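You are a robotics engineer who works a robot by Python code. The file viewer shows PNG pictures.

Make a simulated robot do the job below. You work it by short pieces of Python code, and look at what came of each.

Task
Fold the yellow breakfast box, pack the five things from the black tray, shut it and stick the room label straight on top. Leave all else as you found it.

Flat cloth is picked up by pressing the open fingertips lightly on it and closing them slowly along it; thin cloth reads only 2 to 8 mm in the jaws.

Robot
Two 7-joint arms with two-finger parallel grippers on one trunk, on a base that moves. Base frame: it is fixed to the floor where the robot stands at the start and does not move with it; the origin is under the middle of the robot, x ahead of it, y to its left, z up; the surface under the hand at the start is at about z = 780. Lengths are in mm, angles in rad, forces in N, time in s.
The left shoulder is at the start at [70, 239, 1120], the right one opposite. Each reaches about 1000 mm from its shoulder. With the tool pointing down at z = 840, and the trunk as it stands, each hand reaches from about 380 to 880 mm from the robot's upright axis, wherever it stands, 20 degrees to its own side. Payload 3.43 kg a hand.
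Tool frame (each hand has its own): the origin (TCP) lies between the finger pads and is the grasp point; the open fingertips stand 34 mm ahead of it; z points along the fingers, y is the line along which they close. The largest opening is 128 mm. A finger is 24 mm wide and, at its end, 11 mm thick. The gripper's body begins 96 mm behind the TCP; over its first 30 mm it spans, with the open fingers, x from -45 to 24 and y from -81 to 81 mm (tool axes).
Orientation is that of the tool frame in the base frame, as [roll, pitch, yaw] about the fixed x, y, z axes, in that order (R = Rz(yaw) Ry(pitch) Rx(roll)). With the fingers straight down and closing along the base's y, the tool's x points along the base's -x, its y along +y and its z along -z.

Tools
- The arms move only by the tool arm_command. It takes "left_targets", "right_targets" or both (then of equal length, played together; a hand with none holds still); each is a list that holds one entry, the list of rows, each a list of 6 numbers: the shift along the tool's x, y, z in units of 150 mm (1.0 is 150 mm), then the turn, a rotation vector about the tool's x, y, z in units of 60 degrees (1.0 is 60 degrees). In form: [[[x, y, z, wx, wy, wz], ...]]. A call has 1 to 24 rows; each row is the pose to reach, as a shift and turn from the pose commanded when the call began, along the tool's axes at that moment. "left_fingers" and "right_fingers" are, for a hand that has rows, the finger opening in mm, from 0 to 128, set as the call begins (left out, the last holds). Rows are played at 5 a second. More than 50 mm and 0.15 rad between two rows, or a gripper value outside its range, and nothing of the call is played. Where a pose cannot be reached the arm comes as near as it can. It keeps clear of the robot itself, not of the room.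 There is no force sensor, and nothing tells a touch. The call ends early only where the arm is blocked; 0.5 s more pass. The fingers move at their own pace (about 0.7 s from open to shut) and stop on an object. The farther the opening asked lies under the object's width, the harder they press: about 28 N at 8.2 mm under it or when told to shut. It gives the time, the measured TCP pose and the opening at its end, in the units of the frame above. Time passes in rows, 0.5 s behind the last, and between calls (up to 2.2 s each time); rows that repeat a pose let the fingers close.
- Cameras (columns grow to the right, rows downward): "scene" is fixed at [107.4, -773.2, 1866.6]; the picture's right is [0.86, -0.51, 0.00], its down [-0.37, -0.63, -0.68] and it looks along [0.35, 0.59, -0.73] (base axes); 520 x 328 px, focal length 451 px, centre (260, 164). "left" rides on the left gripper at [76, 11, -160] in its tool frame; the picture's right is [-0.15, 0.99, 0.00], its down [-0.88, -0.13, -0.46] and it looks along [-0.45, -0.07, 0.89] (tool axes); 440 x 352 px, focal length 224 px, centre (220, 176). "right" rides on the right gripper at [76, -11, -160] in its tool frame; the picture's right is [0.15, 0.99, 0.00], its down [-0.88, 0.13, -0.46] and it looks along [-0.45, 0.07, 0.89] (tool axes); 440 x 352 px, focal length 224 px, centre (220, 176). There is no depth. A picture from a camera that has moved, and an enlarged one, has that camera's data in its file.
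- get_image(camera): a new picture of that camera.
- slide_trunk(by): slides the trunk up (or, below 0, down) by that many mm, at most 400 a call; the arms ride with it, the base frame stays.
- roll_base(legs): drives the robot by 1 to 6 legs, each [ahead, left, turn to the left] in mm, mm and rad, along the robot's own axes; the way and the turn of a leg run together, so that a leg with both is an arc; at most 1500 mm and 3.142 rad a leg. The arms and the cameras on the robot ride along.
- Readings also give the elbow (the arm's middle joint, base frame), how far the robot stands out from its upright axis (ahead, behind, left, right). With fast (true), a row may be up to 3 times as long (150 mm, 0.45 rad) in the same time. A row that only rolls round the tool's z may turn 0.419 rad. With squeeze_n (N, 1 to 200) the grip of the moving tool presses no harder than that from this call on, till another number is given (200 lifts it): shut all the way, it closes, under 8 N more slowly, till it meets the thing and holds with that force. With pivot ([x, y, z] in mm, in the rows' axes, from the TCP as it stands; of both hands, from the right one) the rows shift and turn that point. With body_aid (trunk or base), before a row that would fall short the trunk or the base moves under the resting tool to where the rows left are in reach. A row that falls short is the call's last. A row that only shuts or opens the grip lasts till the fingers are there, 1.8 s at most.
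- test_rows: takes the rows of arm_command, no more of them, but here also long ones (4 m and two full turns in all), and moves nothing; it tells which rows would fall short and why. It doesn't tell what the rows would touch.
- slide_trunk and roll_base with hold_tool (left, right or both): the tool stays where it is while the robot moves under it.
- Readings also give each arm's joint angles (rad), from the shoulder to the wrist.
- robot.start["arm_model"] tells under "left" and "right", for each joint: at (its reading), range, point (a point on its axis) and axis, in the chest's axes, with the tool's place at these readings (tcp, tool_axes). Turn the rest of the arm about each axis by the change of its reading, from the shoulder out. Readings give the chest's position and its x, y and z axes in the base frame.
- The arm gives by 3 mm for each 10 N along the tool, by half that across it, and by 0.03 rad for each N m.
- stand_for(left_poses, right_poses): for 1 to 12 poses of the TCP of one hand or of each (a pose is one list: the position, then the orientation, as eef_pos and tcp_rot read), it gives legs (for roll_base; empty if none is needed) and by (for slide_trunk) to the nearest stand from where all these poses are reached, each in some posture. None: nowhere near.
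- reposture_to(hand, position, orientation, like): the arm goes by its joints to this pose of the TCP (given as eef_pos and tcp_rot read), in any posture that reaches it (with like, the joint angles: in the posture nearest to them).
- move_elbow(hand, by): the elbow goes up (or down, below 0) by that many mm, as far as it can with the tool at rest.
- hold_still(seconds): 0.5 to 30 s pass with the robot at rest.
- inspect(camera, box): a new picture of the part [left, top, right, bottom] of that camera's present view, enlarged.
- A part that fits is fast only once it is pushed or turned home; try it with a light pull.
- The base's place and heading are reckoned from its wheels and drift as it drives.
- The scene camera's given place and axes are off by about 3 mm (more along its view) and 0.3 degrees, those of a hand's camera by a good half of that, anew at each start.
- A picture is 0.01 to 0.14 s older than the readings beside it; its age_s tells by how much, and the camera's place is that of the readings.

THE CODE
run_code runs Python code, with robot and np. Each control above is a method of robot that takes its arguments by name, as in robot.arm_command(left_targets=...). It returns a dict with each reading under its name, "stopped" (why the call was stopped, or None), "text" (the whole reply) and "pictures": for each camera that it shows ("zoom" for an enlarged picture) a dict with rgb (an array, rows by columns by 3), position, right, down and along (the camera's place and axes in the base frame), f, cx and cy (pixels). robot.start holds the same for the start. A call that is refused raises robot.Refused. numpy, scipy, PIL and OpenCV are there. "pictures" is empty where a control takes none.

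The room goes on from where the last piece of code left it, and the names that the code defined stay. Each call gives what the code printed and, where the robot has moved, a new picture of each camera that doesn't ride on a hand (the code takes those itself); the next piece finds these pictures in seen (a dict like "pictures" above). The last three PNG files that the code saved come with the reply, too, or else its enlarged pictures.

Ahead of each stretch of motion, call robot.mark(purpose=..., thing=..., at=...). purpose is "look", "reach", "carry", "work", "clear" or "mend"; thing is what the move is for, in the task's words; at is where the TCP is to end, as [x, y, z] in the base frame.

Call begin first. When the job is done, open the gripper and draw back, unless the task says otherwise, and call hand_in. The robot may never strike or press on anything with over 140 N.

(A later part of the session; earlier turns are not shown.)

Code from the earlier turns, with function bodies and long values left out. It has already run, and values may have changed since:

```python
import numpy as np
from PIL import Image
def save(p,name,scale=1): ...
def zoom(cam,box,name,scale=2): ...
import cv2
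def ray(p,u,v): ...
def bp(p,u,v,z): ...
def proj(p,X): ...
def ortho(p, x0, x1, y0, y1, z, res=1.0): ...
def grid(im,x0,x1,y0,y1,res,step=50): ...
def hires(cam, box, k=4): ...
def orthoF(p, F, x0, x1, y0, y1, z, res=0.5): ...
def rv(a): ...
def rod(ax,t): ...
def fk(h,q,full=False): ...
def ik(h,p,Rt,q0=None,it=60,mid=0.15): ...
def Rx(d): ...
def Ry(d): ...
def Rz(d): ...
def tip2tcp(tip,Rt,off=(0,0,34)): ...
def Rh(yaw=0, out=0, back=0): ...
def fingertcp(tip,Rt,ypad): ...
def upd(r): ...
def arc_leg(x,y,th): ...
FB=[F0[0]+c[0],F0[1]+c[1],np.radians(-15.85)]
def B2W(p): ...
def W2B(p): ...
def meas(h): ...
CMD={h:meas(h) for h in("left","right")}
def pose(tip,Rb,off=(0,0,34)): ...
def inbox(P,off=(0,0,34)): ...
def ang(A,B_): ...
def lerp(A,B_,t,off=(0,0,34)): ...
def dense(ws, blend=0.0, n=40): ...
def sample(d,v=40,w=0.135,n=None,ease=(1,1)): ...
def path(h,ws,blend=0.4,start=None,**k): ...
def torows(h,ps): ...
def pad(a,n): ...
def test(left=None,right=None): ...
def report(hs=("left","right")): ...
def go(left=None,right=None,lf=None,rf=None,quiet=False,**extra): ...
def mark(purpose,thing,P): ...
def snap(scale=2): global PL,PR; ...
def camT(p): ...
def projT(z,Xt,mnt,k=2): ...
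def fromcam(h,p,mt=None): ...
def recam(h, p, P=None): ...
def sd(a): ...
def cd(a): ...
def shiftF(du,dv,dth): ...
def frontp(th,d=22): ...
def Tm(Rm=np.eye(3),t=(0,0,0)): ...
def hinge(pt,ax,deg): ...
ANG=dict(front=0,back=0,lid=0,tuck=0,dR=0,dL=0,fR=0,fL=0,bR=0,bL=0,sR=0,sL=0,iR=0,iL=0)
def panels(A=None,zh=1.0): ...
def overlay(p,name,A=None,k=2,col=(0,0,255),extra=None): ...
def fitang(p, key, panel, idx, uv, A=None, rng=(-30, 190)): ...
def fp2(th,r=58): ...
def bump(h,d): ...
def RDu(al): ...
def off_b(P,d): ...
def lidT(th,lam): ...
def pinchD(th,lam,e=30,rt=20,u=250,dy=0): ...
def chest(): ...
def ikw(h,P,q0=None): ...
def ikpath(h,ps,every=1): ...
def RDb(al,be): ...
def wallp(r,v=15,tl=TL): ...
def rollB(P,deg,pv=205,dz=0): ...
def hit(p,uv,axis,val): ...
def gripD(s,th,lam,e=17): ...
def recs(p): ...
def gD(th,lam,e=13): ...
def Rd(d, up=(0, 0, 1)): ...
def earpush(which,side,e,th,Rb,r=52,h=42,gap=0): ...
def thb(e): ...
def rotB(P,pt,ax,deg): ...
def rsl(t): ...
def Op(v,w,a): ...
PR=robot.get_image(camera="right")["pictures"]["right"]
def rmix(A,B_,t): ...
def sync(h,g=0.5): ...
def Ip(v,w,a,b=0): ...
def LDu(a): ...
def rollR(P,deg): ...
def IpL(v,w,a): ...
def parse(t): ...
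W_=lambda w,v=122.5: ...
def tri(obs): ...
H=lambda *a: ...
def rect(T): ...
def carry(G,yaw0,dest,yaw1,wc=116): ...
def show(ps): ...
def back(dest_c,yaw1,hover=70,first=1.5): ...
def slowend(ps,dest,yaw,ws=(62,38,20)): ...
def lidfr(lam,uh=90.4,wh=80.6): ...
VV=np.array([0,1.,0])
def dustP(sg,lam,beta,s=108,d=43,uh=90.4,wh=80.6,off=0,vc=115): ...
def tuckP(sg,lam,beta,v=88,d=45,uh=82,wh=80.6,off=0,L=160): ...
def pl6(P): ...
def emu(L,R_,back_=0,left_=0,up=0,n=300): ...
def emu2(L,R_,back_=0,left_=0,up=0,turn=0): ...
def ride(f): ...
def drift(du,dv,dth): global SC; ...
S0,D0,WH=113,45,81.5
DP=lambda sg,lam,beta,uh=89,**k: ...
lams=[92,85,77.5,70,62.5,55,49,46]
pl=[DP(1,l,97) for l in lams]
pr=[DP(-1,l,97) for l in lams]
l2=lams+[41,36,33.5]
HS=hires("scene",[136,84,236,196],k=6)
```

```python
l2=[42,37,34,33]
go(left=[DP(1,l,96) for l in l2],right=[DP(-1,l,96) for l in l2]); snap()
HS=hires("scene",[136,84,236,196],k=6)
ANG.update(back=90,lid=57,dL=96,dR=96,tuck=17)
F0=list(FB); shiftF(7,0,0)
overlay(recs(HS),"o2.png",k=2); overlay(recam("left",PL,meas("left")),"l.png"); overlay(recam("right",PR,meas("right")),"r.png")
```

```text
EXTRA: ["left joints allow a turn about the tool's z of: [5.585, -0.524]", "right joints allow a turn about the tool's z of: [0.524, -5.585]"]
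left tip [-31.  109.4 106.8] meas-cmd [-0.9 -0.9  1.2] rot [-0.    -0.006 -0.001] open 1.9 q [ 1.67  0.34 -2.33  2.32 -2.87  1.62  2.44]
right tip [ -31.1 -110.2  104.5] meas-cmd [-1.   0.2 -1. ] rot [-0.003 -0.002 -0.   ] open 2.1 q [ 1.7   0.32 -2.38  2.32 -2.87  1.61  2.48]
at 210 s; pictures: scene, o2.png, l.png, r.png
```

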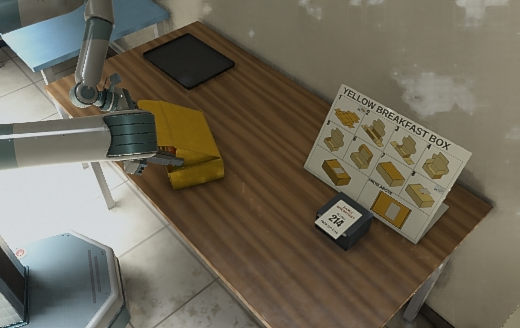

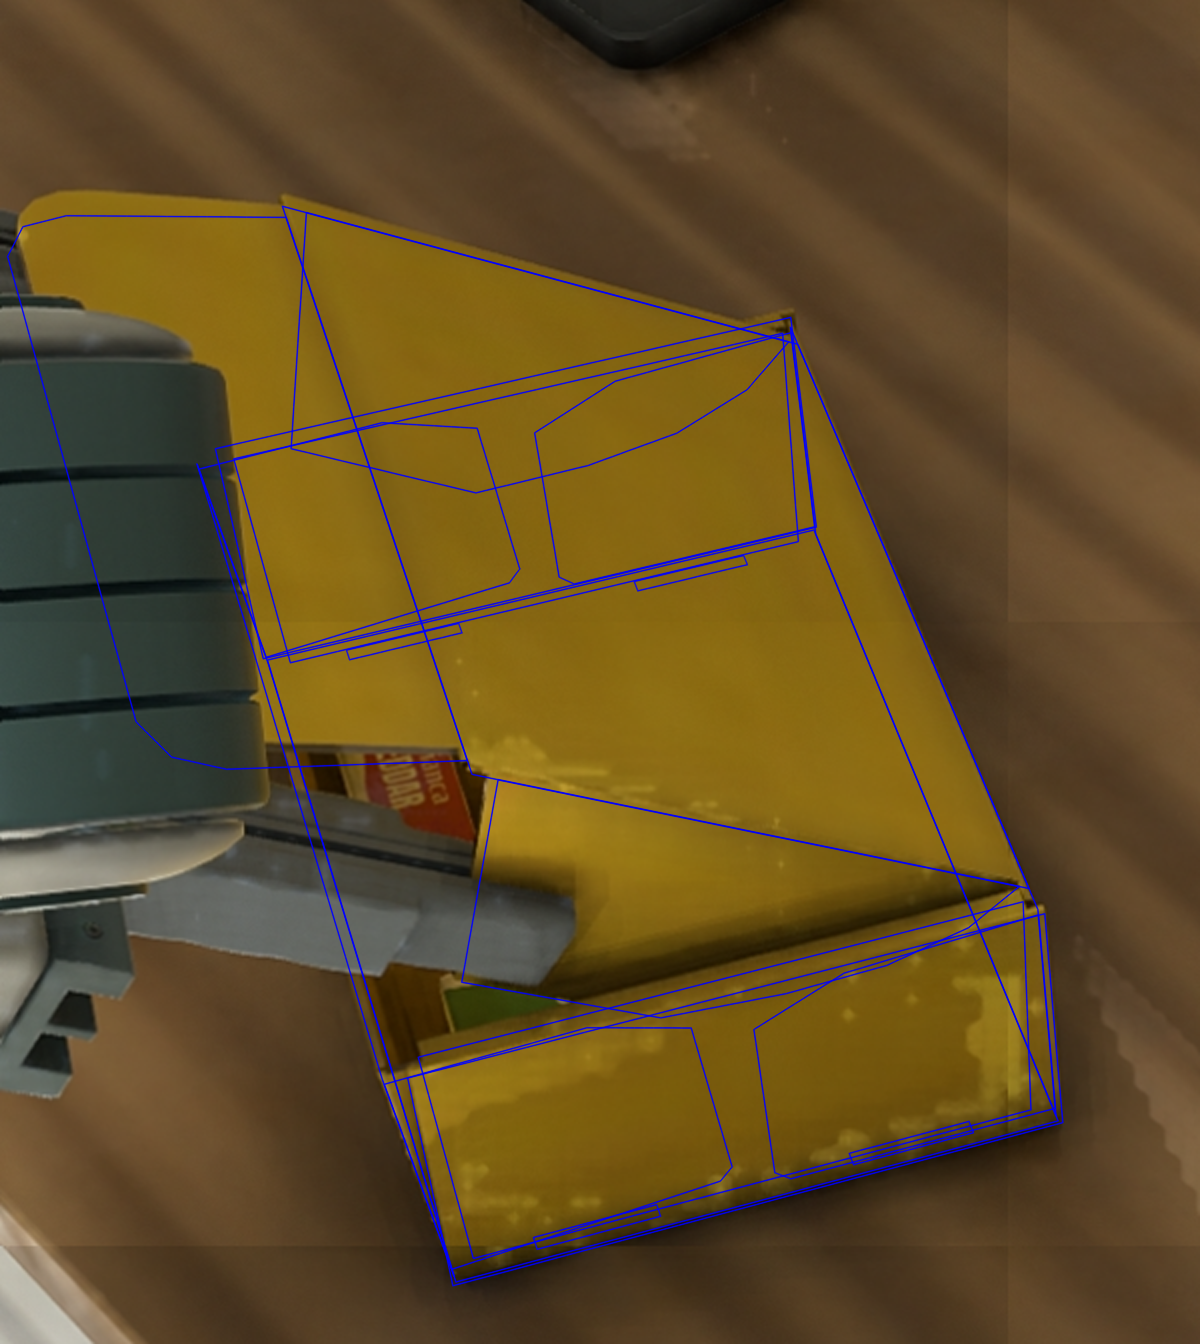

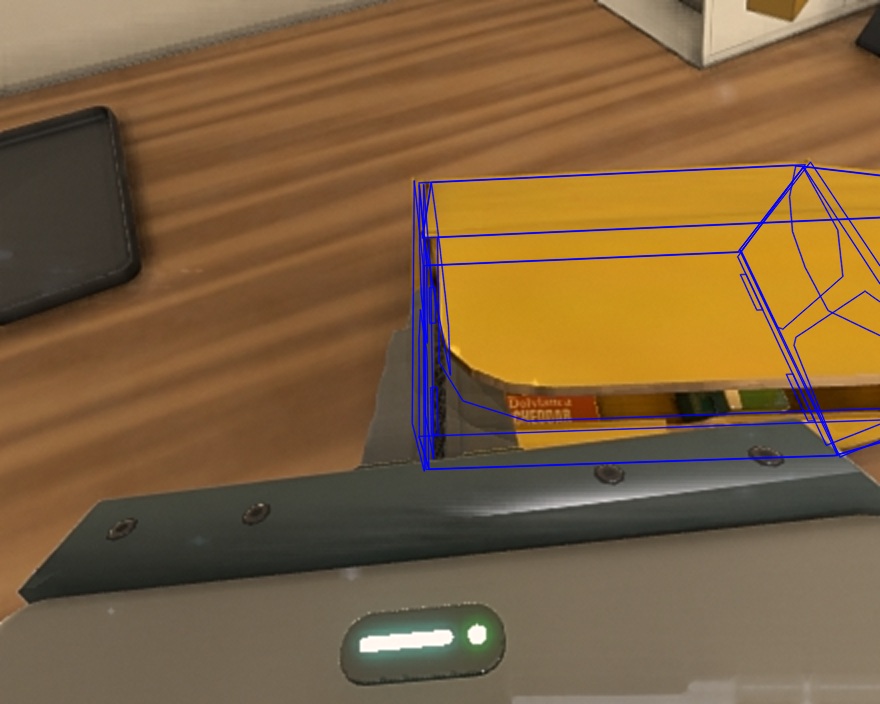

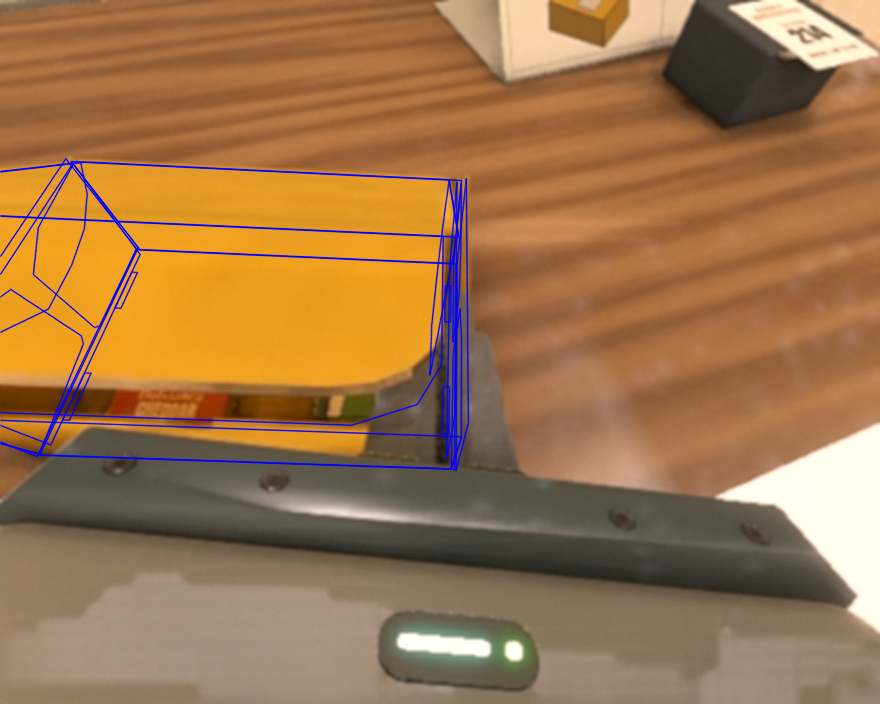

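```python
ANG.update(tuck=12.5)
DP=lambda sg,lam,beta,uh=82,**k: dustP(sg,lam,beta,s=k.pop("s",S0),d=k.pop("d",D0),uh=uh,wh=WH,**k)
TP=lambda lam,beta,**k: tuckP(-1,lam,beta,uh=k.pop("uh",82),wh=k.pop("wh",82),L=k.pop("L",160.5),**k)
def cloud(A=None,keys=None,step=4):
    out={}
    for n,P in panels(A).items():
        if n.startswith("slot") or n in("base","fL","fR","bL","bR") or (keys and n not in keys): continue
        pts=[]; c=P.mean(0)
        for a,b in zip(P,np.roll(P,-1,0)):
            k=int(np.linalg.norm(b-a)/step)+2
            for f in np.linspace(1,0.05,14): pts.append(c+(a+np.linspace(0,1,k)[:,None]*(b-a)-c)*f)
        out[n]=np.vstack(pts)+np.array([0,0,1.])
    return out
def gboxes(op,h):
    o=op/2; sg=1 if h=="left" else -1
    B={"f+":((-12,o,-6),(12,o+11,34)),"f-":((-12,-o-11,-6),(12,-o,34)),"F+":((-14,o,-96),(14,o+20,-6)),"F-":((-14,-o-20,-96),(14,-o,-6)),
       "body":((-45,-81,-126),(24,81,-96)),"rear":((-48,-81,-185),(40,81,-126)),"wrist":((-55,-60,-290),(55,60,-185)),"cam":((54,11*sg-22,-200),(102,11*sg+22,-148))}
    return B
def clear(h,ps,op,A=None,keys=None,skip=()):
    C=cloud(A,keys); res=[]
    for P in ps:
        t,Rb=inbox(P,(0,0,0)); best=(1e9,)
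        for n,X in C.items():
            Y=(X-t)@Rb
            for bn,(lo,hi) in gboxes(op,h).items():
                if (n,bn) in skip: continue
                d=np.linalg.norm(np.maximum(0,np.maximum(np.array(lo)-Y,Y-np.array(hi))),axis=1).min()-1.5
                if d<best[0]: best=(round(float(d),1),n,bn)
        res.append(best)
    return res
P1=DP(-1,33,96,s=152); A_=off_b(DP(-1,33,96,s=160),(0,-48,0))
M1=pose((-48,-185,140),Rd((-0.58,-0.2,0.79),(1,0,0.5)))
M2=pose((-75,-170,165),Rd((-0.25,-0.7,0.67),(1,0,0.1)))
T0=TP(33,12.5,v=138)
pr=path("right",[P1,A_,M1,M2,T0],v=30,w=0.14,blend=0.4)
test(right=pr); show(pr); print(clear("right",pr,14))
```

```text
n 19 every row is in reach
[[-49, -110, 113], [-70, -120, 127], [-74, -148, 130], [-67, -167, 134], [-58, -176, 137], [-54, -181, 141], [-55, -181, 146], [-59, -179, 150], [-65, -176, 155], [-70, -172, 160], [-74, -169, 164], [-77, -165, 168], [-81, -160, 171], [-84, -156, 174], [-86, -151, 177], [-89, -147, 180], [-92, -142, 182], [-94, -139, 184], [-95, -138, 185]]
[(5.5, 'dR', 'f-'), (8.5, 'dR', 'f-'), (18.3, 'tuck', 'F-'), (33.7, 'tuck', 'F-'), (43.7, 'tuck', 'F-'), (48.1, 'dR', 'f-'), (48.8, 'lid', 'f-'), (47.4, 'lid', 'f-'), (45.6, 'lid', 'f-'), (44.6, 'lid', 'f-'), (43.6, 'tuck', 'f-'), (40.6, 'tuck', 'f-'), (38.0, 'tuck', 'f-'), (35.8, 'tuck', 'f-'), (34.2, 'tuck', 'f-'), (32.6, 'tuck', 'f-'), (29.9, 'tuck', 'f-'), (28.2, 'tuck', 'f-'), (27.3, 'tuck', 'f+')]
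at 210 s; pictures: scene
```

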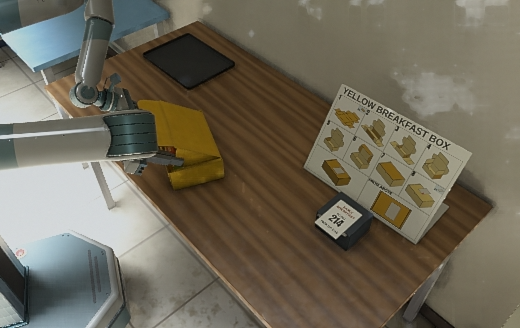

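```python
mark("reach","yellow breakfast box: tuck flap",T0)
go(right=[CMD["right"]]+pr,rf=16); snap()
ANG.update(dR=90)
overlay(recam("right",PR,meas("right")),"r.png",k=3)
```

```text
EXTRA: ["right joints allow a turn about the tool's z of: [3.665, -3.84]"]
left tip [-38.4 108.3 107.6] meas-cmd [-1.4 -1.7  1.9] rot [-0.004 -0.006 -0.006] open 1.9 q [ 1.67  0.34 -2.34  2.32 -2.87  1.63  2.44]
right tip [ -96.1 -137.8  185.3] meas-cmd [-1.5  0.2  0.1] rot [ 0.001  0.    -0.005] open 15.8 q [ 1.11  1.04 -1.6   1.7   0.02  0.9  -0.14]
at 216 s; pictures: scene, l.png, r.png
```

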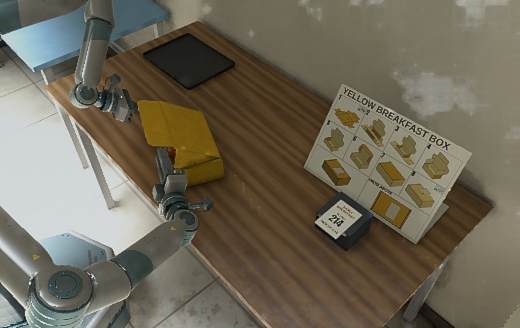

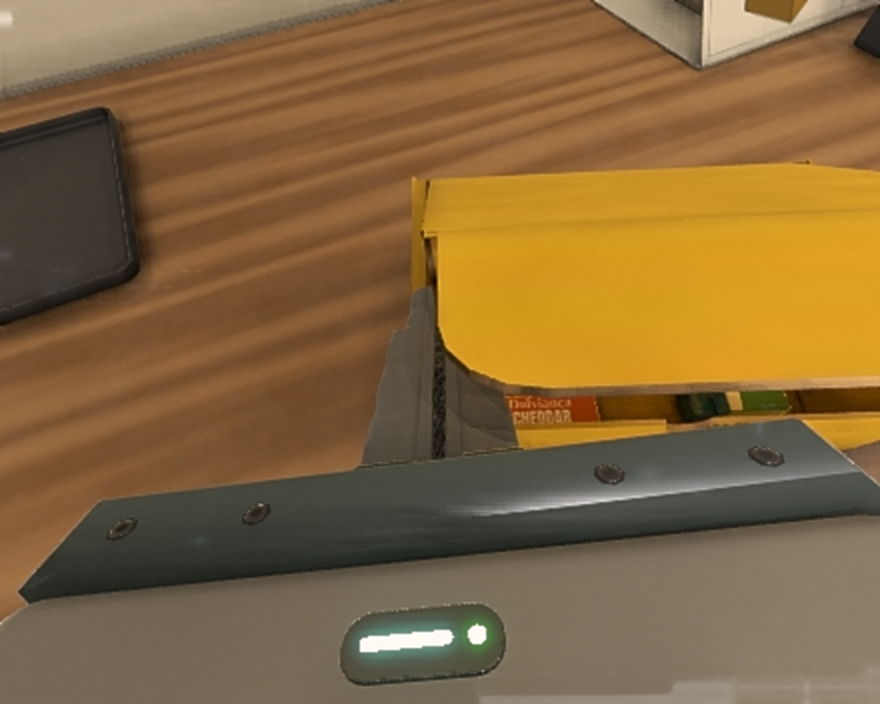

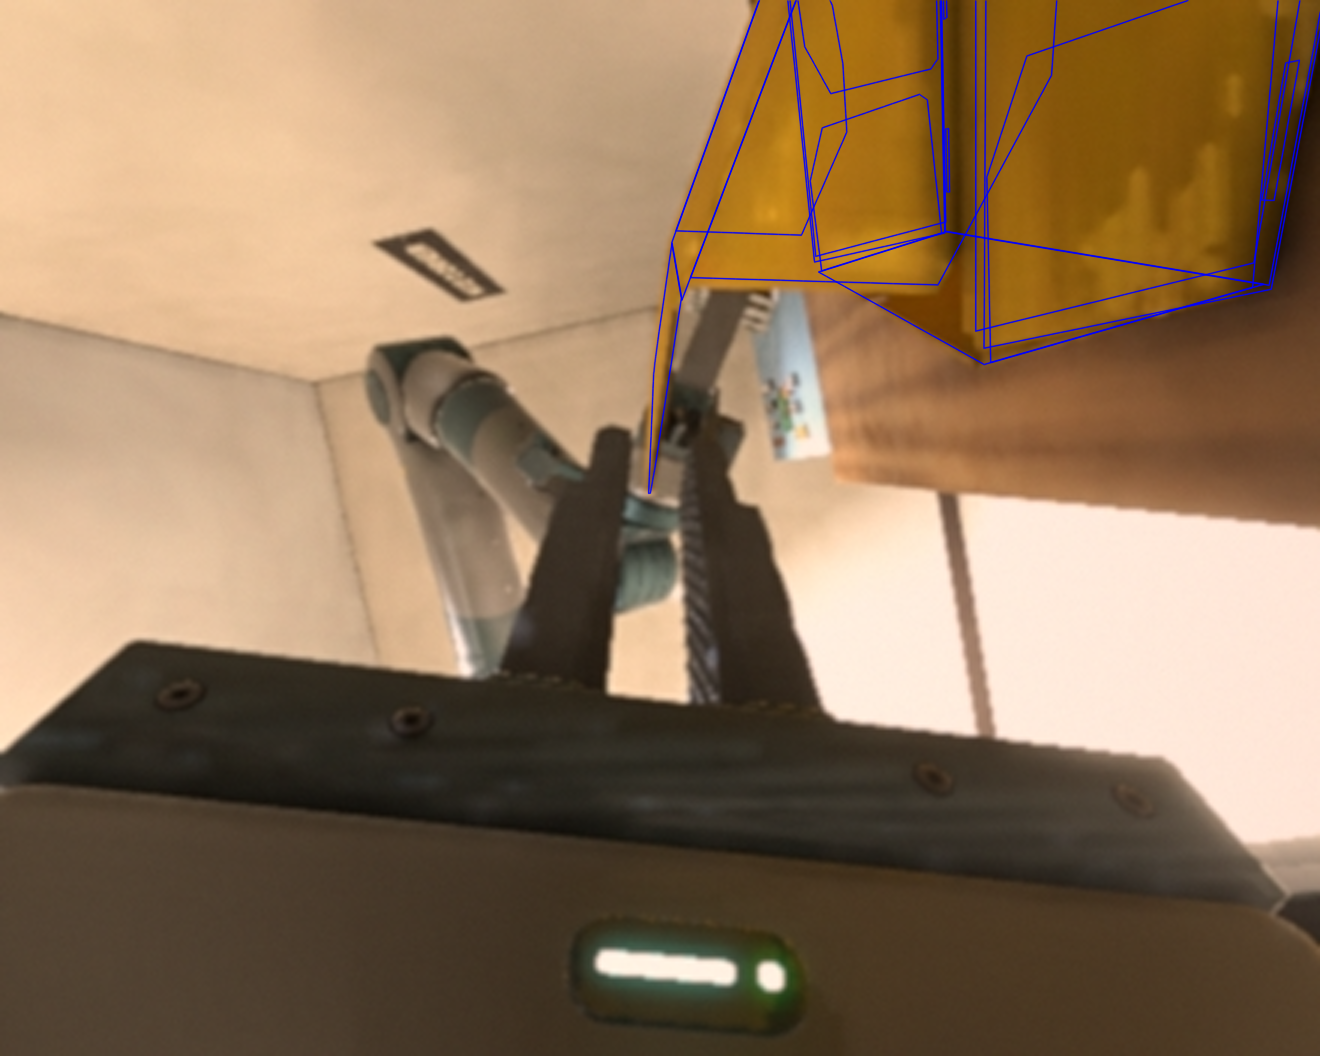

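```python
zt=recam("right",zoom("right",[205,60,345,172],"z1.png",2),meas("right"))
overlay(zt,"o.png",k=3)
```

```text
at 216 s; pictures: z1.png, o.png
```

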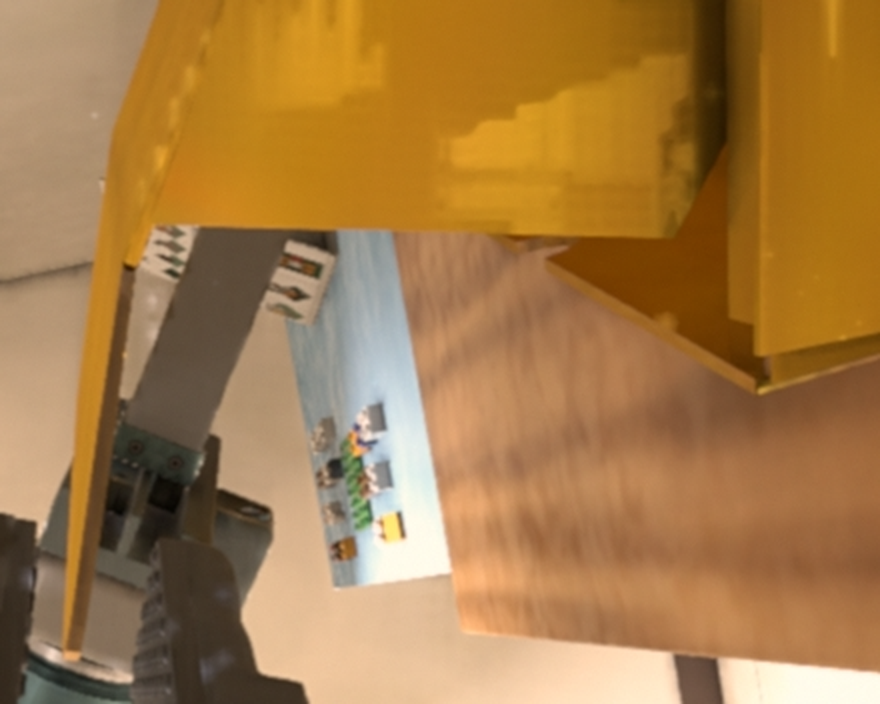

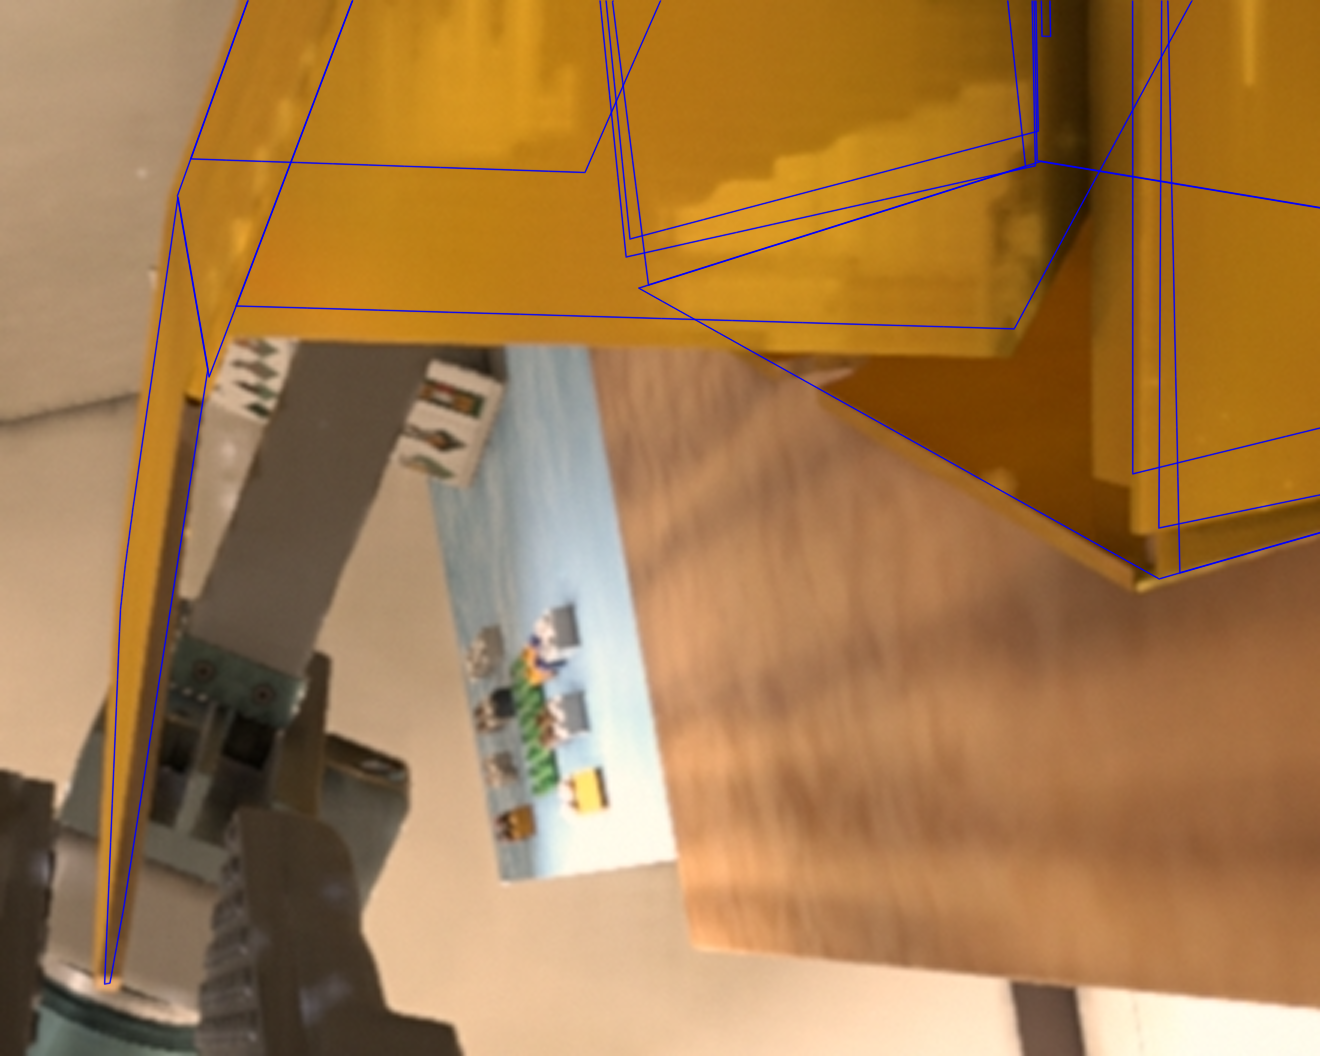

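```python
Hh,es,en=lidfr(33,82,82)
for nm,uv,v in(("lid corner",(133,266),-115),("dust root",(153,225),-116),("dust tip",(677,238),-117),("tuck tip",(72,657),-95),("tuck mid",(108,480),-110),("front top inner",(758,385),-123),("front top outer",(760,393),-123),("notch",(546,260),-15),("side top",(728,318),-118),("side top outer",(756,356),-127)):
    X=hit(zt,H(*uv),1,v); print(nm,X.round(1),"s,d",round((X-Hh)@es,1),round((X-Hh)@en,1))
```

```text
lid corner [ -54.1 -115.   169.5] s,d 161.8 0.8
dust root [ -48.9 -116.   165.5] s,d 155.3 1.3
dust tip [ -66.3 -117.    91.8] s,d 129.7 72.5
tuck tip [-122.4  -95.   194.1] s,d 232.5 17.4
tuck mid [ -86.6 -110.   180. ] s,d 194.7 9.7
front top inner [ -88.4 -123.    82.8] s,d 143.4 92.2
front top outer [ -89.7 -123.    82.5] s,d 144.3 93.1
notch [-87.1 -15.   83.3] s,d 142.5 91.0
side top [ -79.1 -118.    85.1] s,d 136.8 85.1
side top outer [ -82.8 -127.    84.7] s,d 139.7 87.5
at 216 s; pictures: none, as the robot has not moved
```

```python
TP=lambda lam,beta,**k: tuckP(-1,lam,beta,uh=k.pop("uh",82),wh=k.pop("wh",81.3),L=k.pop("L",161),**k)
TG=TP(33,13,v=89,d=46)
mark("reach","yellow breakfast box: tuck flap",TG)
go(right=[TP(33,13,v=122,d=46),TP(33,13,v=99,d=46),TG],rf=20,quiet=True)
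go(right=[TG],rf=0); snap()
def strad(lam,beta,g=50,v=0,back=0,uh=82,wh=81.3,L=161):
    Hh,es,en=lidfr(lam,uh,wh); b=np.radians(beta); et=np.cos(b)*es+np.sin(b)*en
    m=(-es+et); m/=np.linalg.norm(m); gam=np.pi-b
    tip=Hh+L*es+v*VV+m*(-1.5/np.sin(gam/2)+g/2/np.tan(gam/2)-back)
    x=-VV; return pose(tip,np.array([x,np.cross(m,x),m]).T)
ANG.update(lid=57,tuck=13)
Q1=DP(1,33,96,s=152); Q2=off_b(DP(1,33,96,s=160),(0,46,0))
SA=strad(30,96,back=50,v=8); print(inbox(SA)[0].round(1),inbox(SA)[1][:,2].round(2))
Q3=pose((-62,165,175),rmix(inbox(Q2)[1],inbox(SA)[1],.3)); Q4=pose((-65,90,205),rmix(inbox(Q2)[1],inbox(SA)[1],.7))
pl=path("left",[Q1,Q2,Q3,Q4,SA],v=34,w=0.14,blend=0.4); test(left=pl); show(pl); print(clear("left",pl,16))
```

```text
EXTRA: ["right joints allow a turn about the tool's z of: [3.665, -3.84]"]
EXTRA: ["right joints allow a turn about the tool's z of: [3.665, -3.84]"]
left tip [-38.3 108.6 107.5] meas-cmd [-1.4 -1.6  1.7] rot [-0.002 -0.011 -0.003] open 1.9 q [ 1.67  0.34 -2.34  2.32 -2.88  1.63  2.44]
right tip [-97.  -89.6 185.7] meas-cmd [-1.  -0.6  1. ] rot [-0.    -0.002 -0.007] open 2.0 q [ 1.1   0.97 -1.58  1.75  0.01  0.78 -0.15]
[-65.    8.  185.1] [ 0.31 -0.   -0.95]
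n 17 every row is in reach
[[-51, 110, 114], [-72, 125, 128], [-74, 153, 135], [-71, 159, 147], [-68, 162, 157], [-65, 161, 167], [-63, 155, 176], [-63, 145, 183], [-63, 131, 188], [-64, 117, 194], [-64, 102, 198], [-65, 86, 200], [-65, 68, 199], [-65, 48, 195], [-65, 27, 190], [-65, 14, 187], [-65, 8, 185]]
[(6.5, 'dL', 'f+'), (10.2, 'dL', 'f+'), (18.4, 'tuck', 'F+'), (21.6, 'tuck', 'F+'), (24.2, 'tuck', 'F+'), (25.2, 'lid', 'f+'), (21.8, 'tuck', 'f+'), (14.5, 'tuck', 'f+'), (7.2, 'tuck', 'f+'), (2.1, 'tuck', 'f+'), (4.2, 'tuck', 'f+'), (6.7, 'tuck', 'f+'), (6.7, 'tuck', 'f+'), (3.5, 'tuck', 'f+'), (0.3, 'tuck', 'f+'), (-1.3, 'tuck', 'f+'), (-1.3, 'tuck', 'f+')]
at 217 s; pictures: scene, l.png, r.png
```

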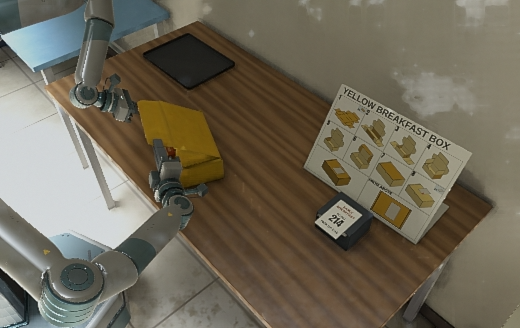

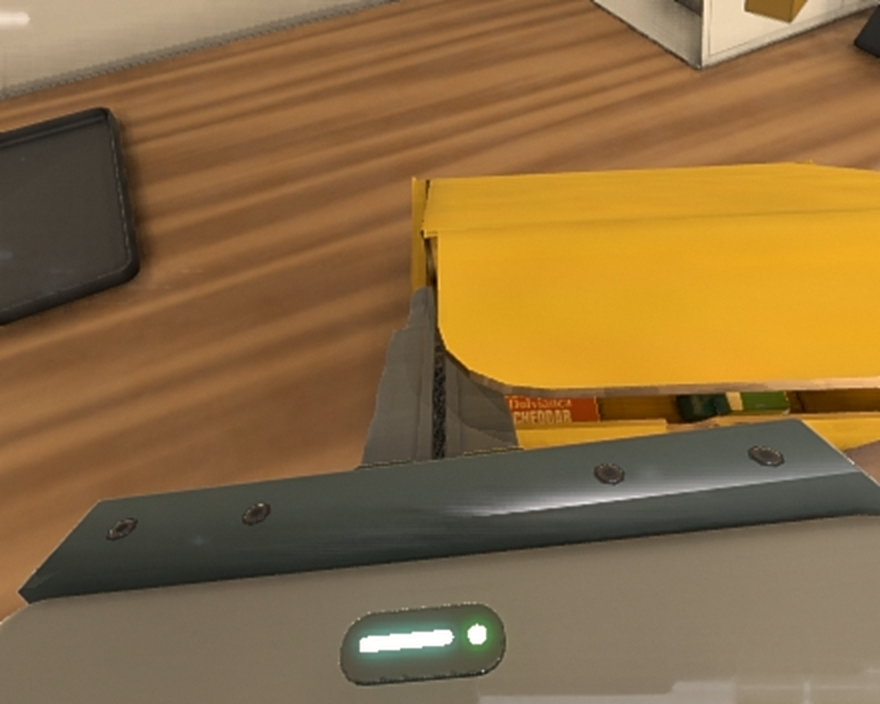

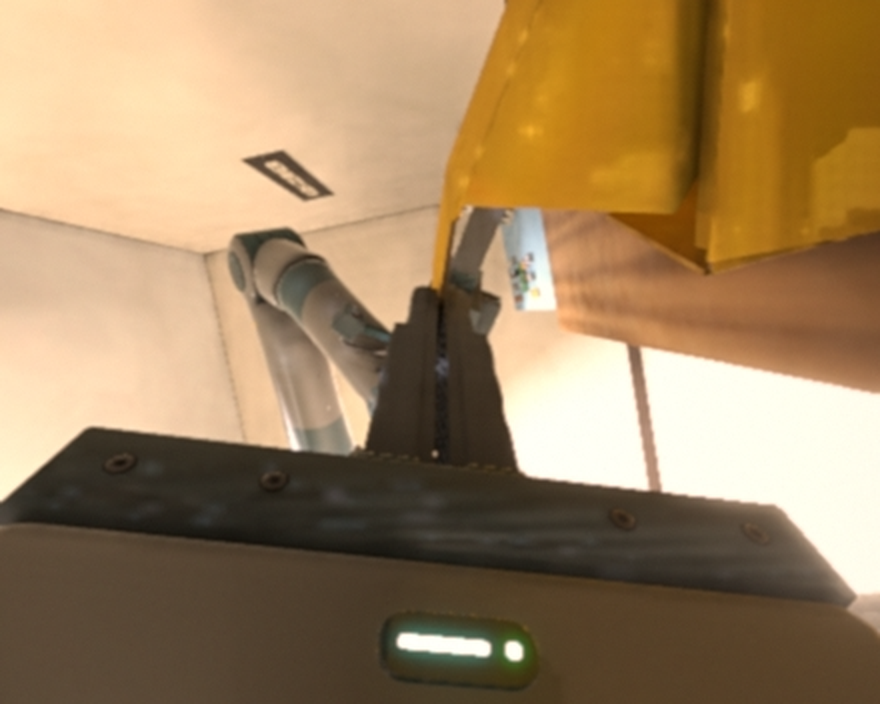

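```python
bs=[13,13,13,16,23,31,39,47,55,63,71,79,86,91,94.5,96,96]; ls=[33]*11+[32.6,32,31.2,30.5,30,30]
pr=[TP(l,b,v=89,d=46) for l,b in zip(ls,bs)]
pl2=[CMD["left"]]+pl; pr2=[TG]+pr
print([clear("left",[p],16,A=dict(lid=90-l,tuck=b))[0][0] for p,l,b in zip(pl,ls,bs)])
print([clear("right",[p],2,A=dict(lid=90-l,tuck=b),keys=("dR","front","sR","iR"))[0] for p,l,b in list(zip(pr,ls,bs))[-4:]])
test(left=pl2,right=pr2)
```

```text
[6.5, 10.2, 18.4, 21.3, 25.9, 25.2, 21.9, 20.3, 20.2, 24.8, 28.1, 31.1, 31.8, 29.9, 27.0, 25.4, 24.1]
[(5.4, 'dR', 'f+'), (3.3, 'dR', 'f+'), (2.4, 'dR', 'f+'), (2.4, 'dR', 'f+')]
n 18 every row is in reach
at 217 s; pictures: scene
```

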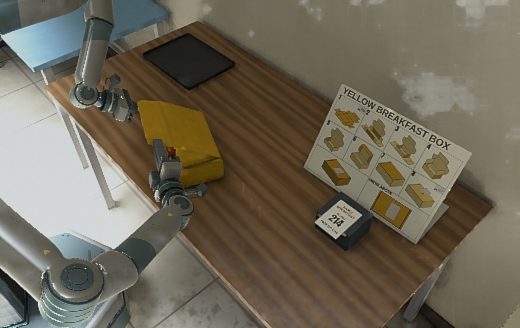

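```python
mark("work","yellow breakfast box: fold the tuck flap in",pr2[-1])
go(left=pl2,right=pr2,lf=16); snap()
ANG.update(lid=60,tuck=96,dL=90)
overlay(recam("left",PL,meas("left")),"l.png"); overlay(recam("right",PR,meas("right")),"r.png")
```

```text
EXTRA: ["left joints allow a turn about the tool's z of: [3.142, -2.793]", "right joints allow a turn about the tool's z of: [5.236, -2.094]"]
left tip [-66.    6.  187.1] meas-cmd [-1.  -1.8  2. ] rot [-0.006 -0.001  0.001] open 15.9 q [ 2.14  0.14 -2.22  1.99 -1.57  0.92  0.2 ]
right tip [-76.  -90.  118.7] meas-cmd [-0.  -1.  -1.1] rot [ 0.001  0.005 -0.004] open 2.0 q [ 0.78  0.85 -1.2   1.56 -0.31  0.92 -1.47]
at 222 s; pictures: scene, l.png, r.png
```

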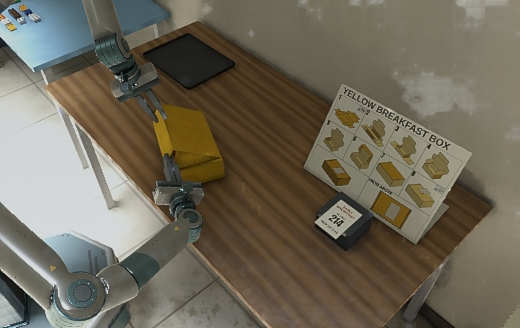

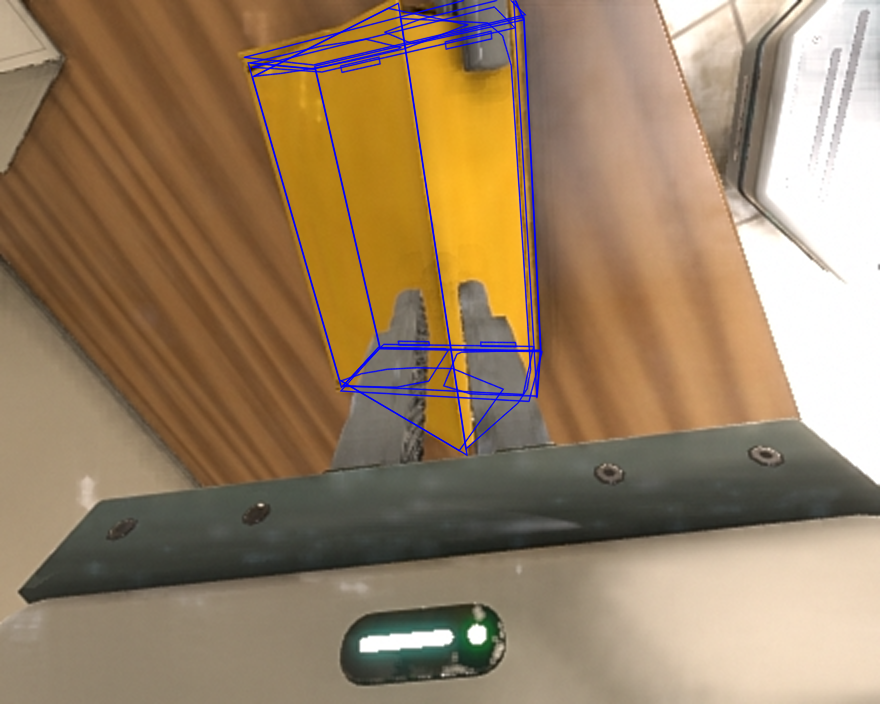

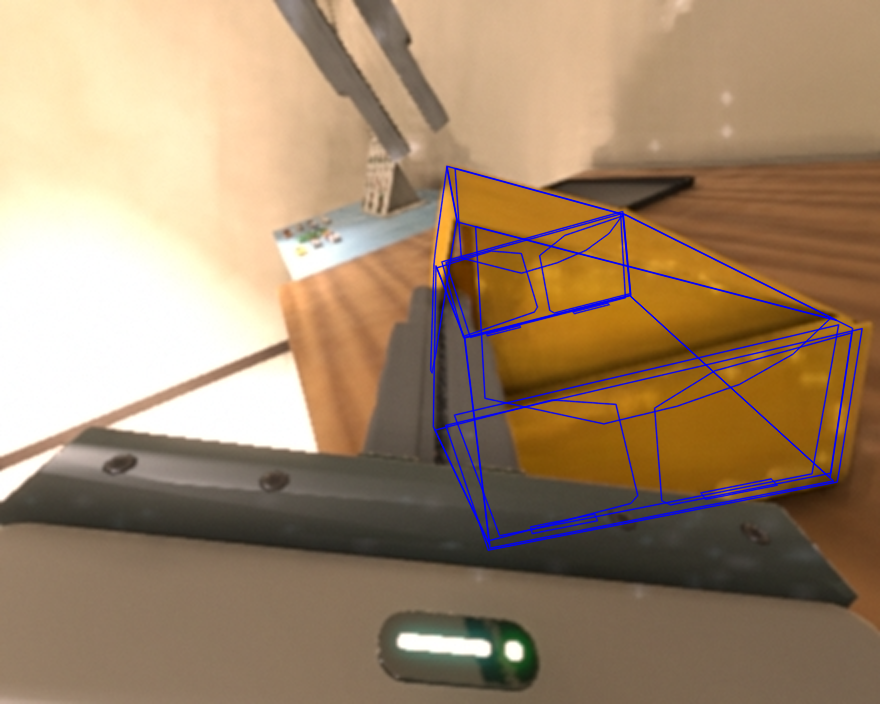

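```python
SB=strad(30,96,v=5)
mark("reach","yellow breakfast box: lid and tuck flap",SB)
go(left=[strad(30,96,v=7,back=b) for b in(44,30,14,4)]+[SB],lf=50); snap()
zoom("right",[150,40,290,200],"z1.png",2)
```

```text
EXTRA: ["left joints allow a turn about the tool's z of: [3.142, -2.793]"]
left tip [-49.9   2.4 139. ] meas-cmd [-0.4 -2.5  1.4] rot [-0.004 -0.     0.001] open 50.1 q [ 2.02  0.14 -2.22  1.93 -1.68  0.94  0.22]
right tip [-75.9 -90.1 118.7] meas-cmd [ 0.1 -1.1 -1.1] rot [ 0.001  0.006 -0.004] open 2.0 q [ 0.77  0.85 -1.2   1.56 -0.31  0.92 -1.47]
at 223 s; pictures: scene, l.png, r.png, z1.png
```

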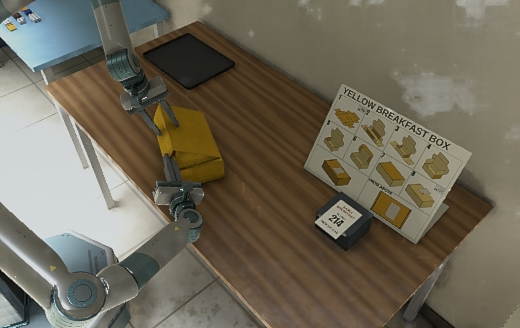

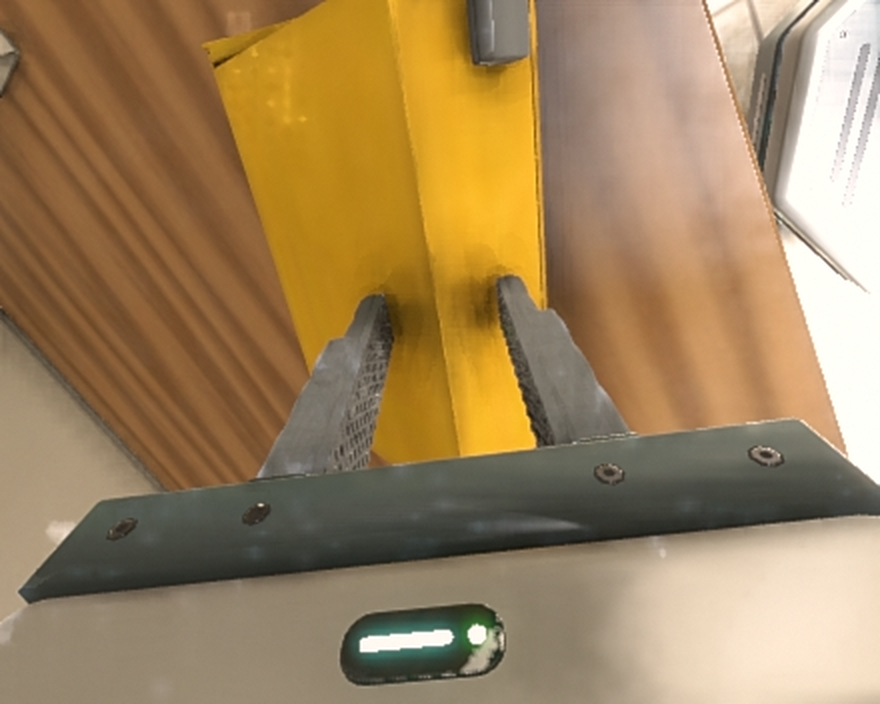

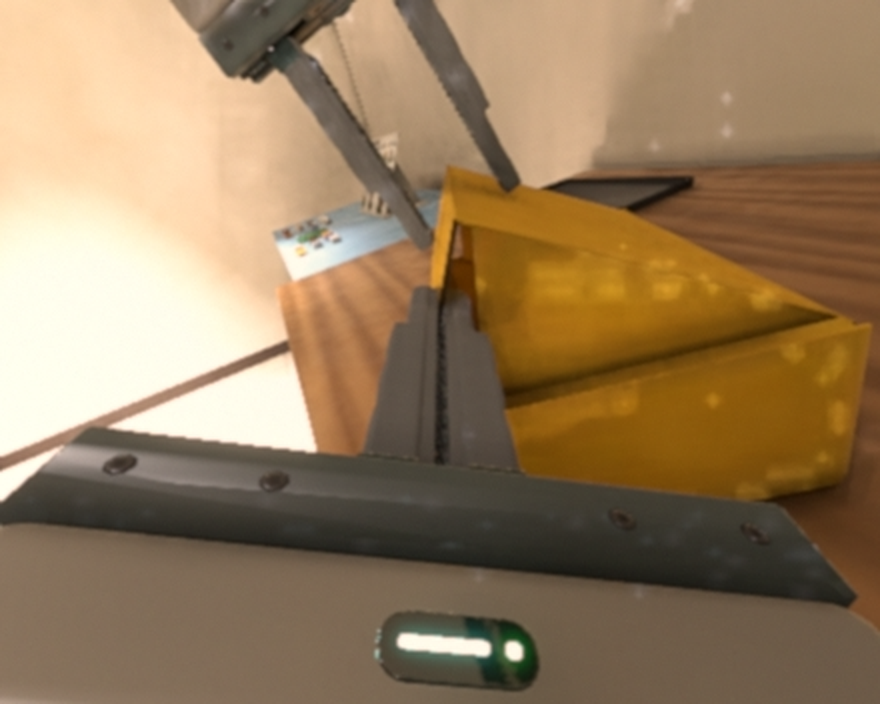

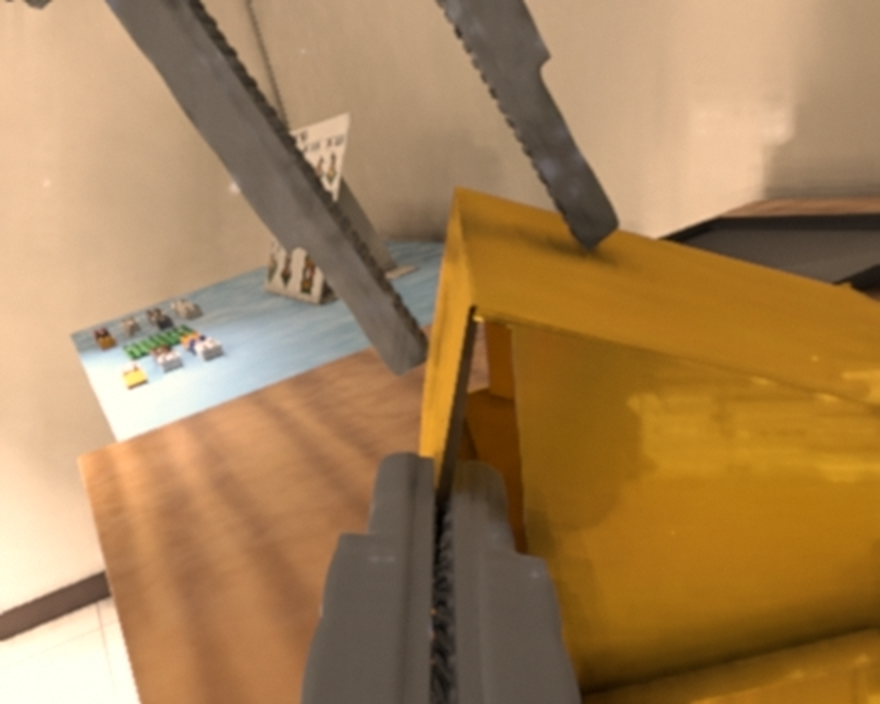

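```python
SB2=off_b(strad(30,96,v=5,back=-2.5),(1.0,0,0))
Rw=inbox(TP(30,96))[1]
R1=TP(30,96,v=89,d=46,off=-2.2); R2=TP(30,96,v=104,d=46,off=-2.4); R3=TP(30,96,v=135,d=46,off=-2.4); R4=pose((-66,-168,124),Rw); R5=pose((-60,-178,126),Rw)
mark("clear","yellow breakfast box: tuck flap",R5)
go(left=[SB2],right=[R1,R1,R2,R3,R4,R5],rf=7); snap()
zt=recam("right",zoom("right",[130,50,290,200],"z1.png",2),meas("right")); overlay(zt,"o.png",k=2)
```

```text
EXTRA: ["left joints allow a turn about the tool's z of: [3.142, -2.793]", "right joints allow a turn about the tool's z of: [5.061, -1.92]"]
left tip [-49.5   3.3 137.9] meas-cmd [-1.8 -1.6  2.7] rot [-0.001 -0.001  0.002] open 49.9 q [ 2.01  0.14 -2.22  1.93 -1.69  0.93  0.22]
right tip [ -61.6 -178.7  126.7] meas-cmd [-1.9 -0.7  0.7] rot [-0.001 -0.    -0.009] open 6.3 q [ 0.78  0.93 -1.16  1.42 -0.27  1.13 -1.49]
at 225 s; pictures: scene, r.png, z1.png, o.png
```

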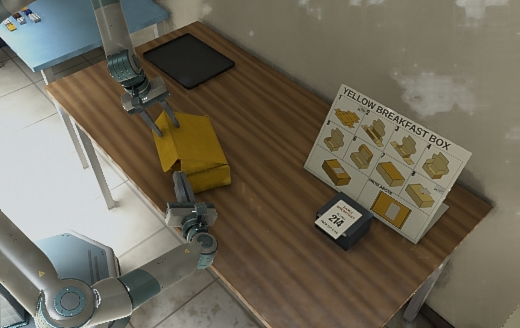

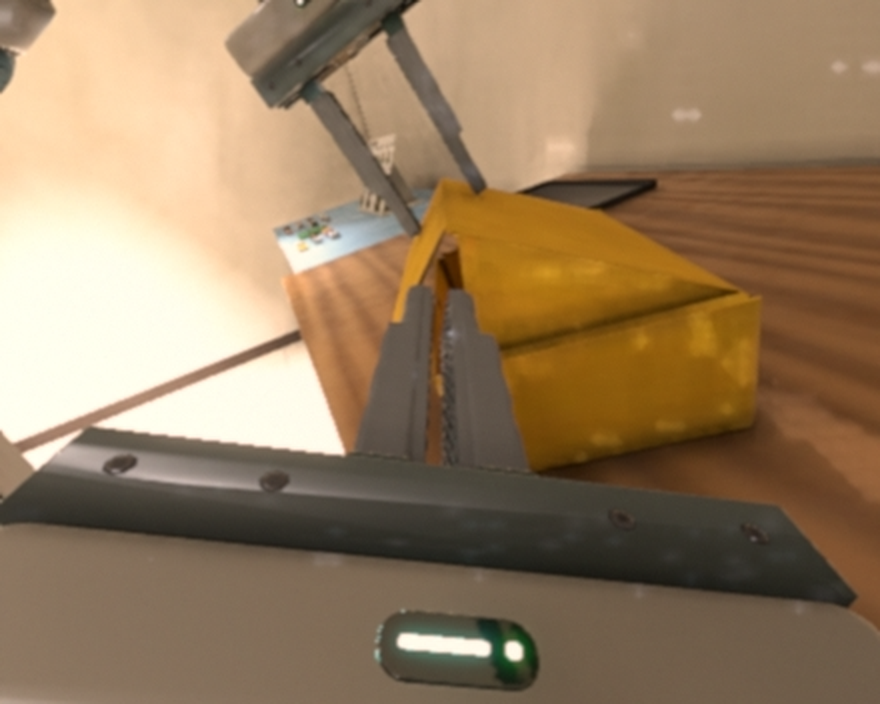

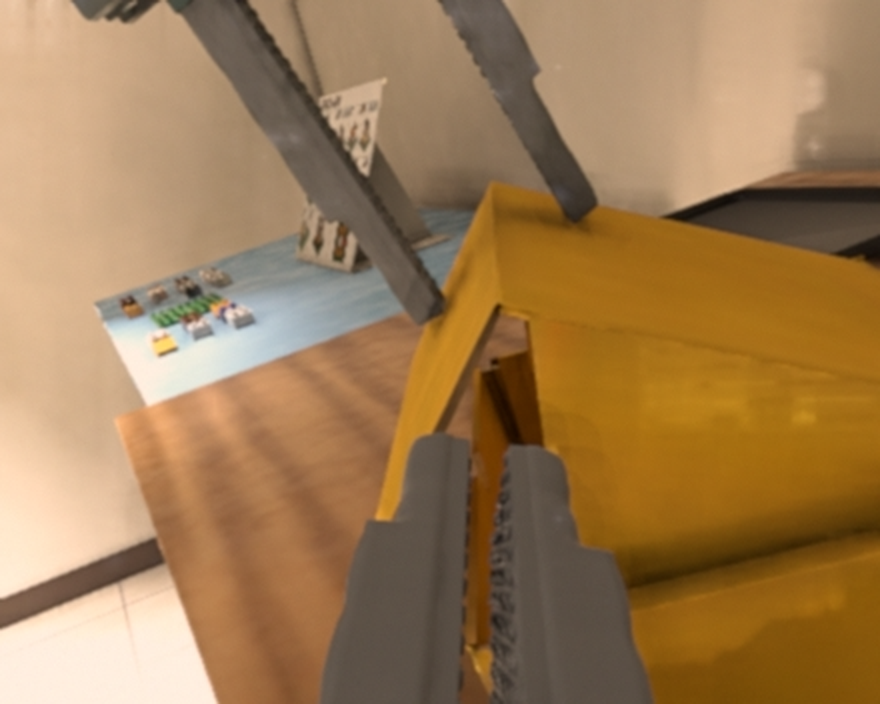

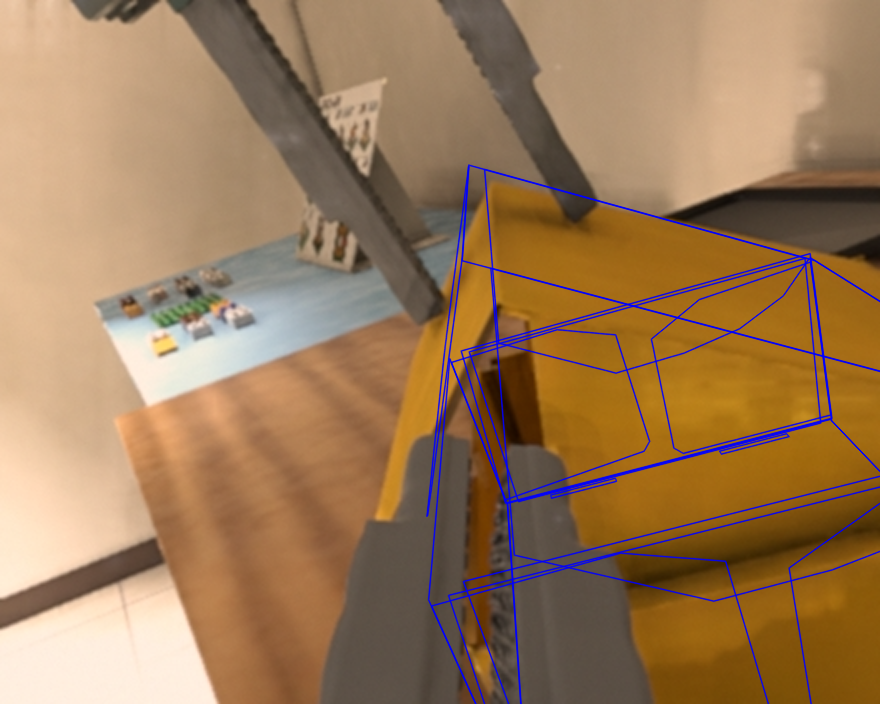

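```python
HS=hires("scene",[146,100,240,200],k=6)
overlay(recs(HS),"o2.png",k=2)
HR=recam("right",hires("right",[180,80,400,245],k=4),meas("right")); Image.fromarray(HR["rgb"]).save("r.png")
HLx=recam("left",hires("left",[60,0,320,235],k=3),meas("left")); Image.fromarray(HLx["rgb"]).save("l.png")
```

```text
at 225 s; pictures: o2.png, r.png, l.png
```

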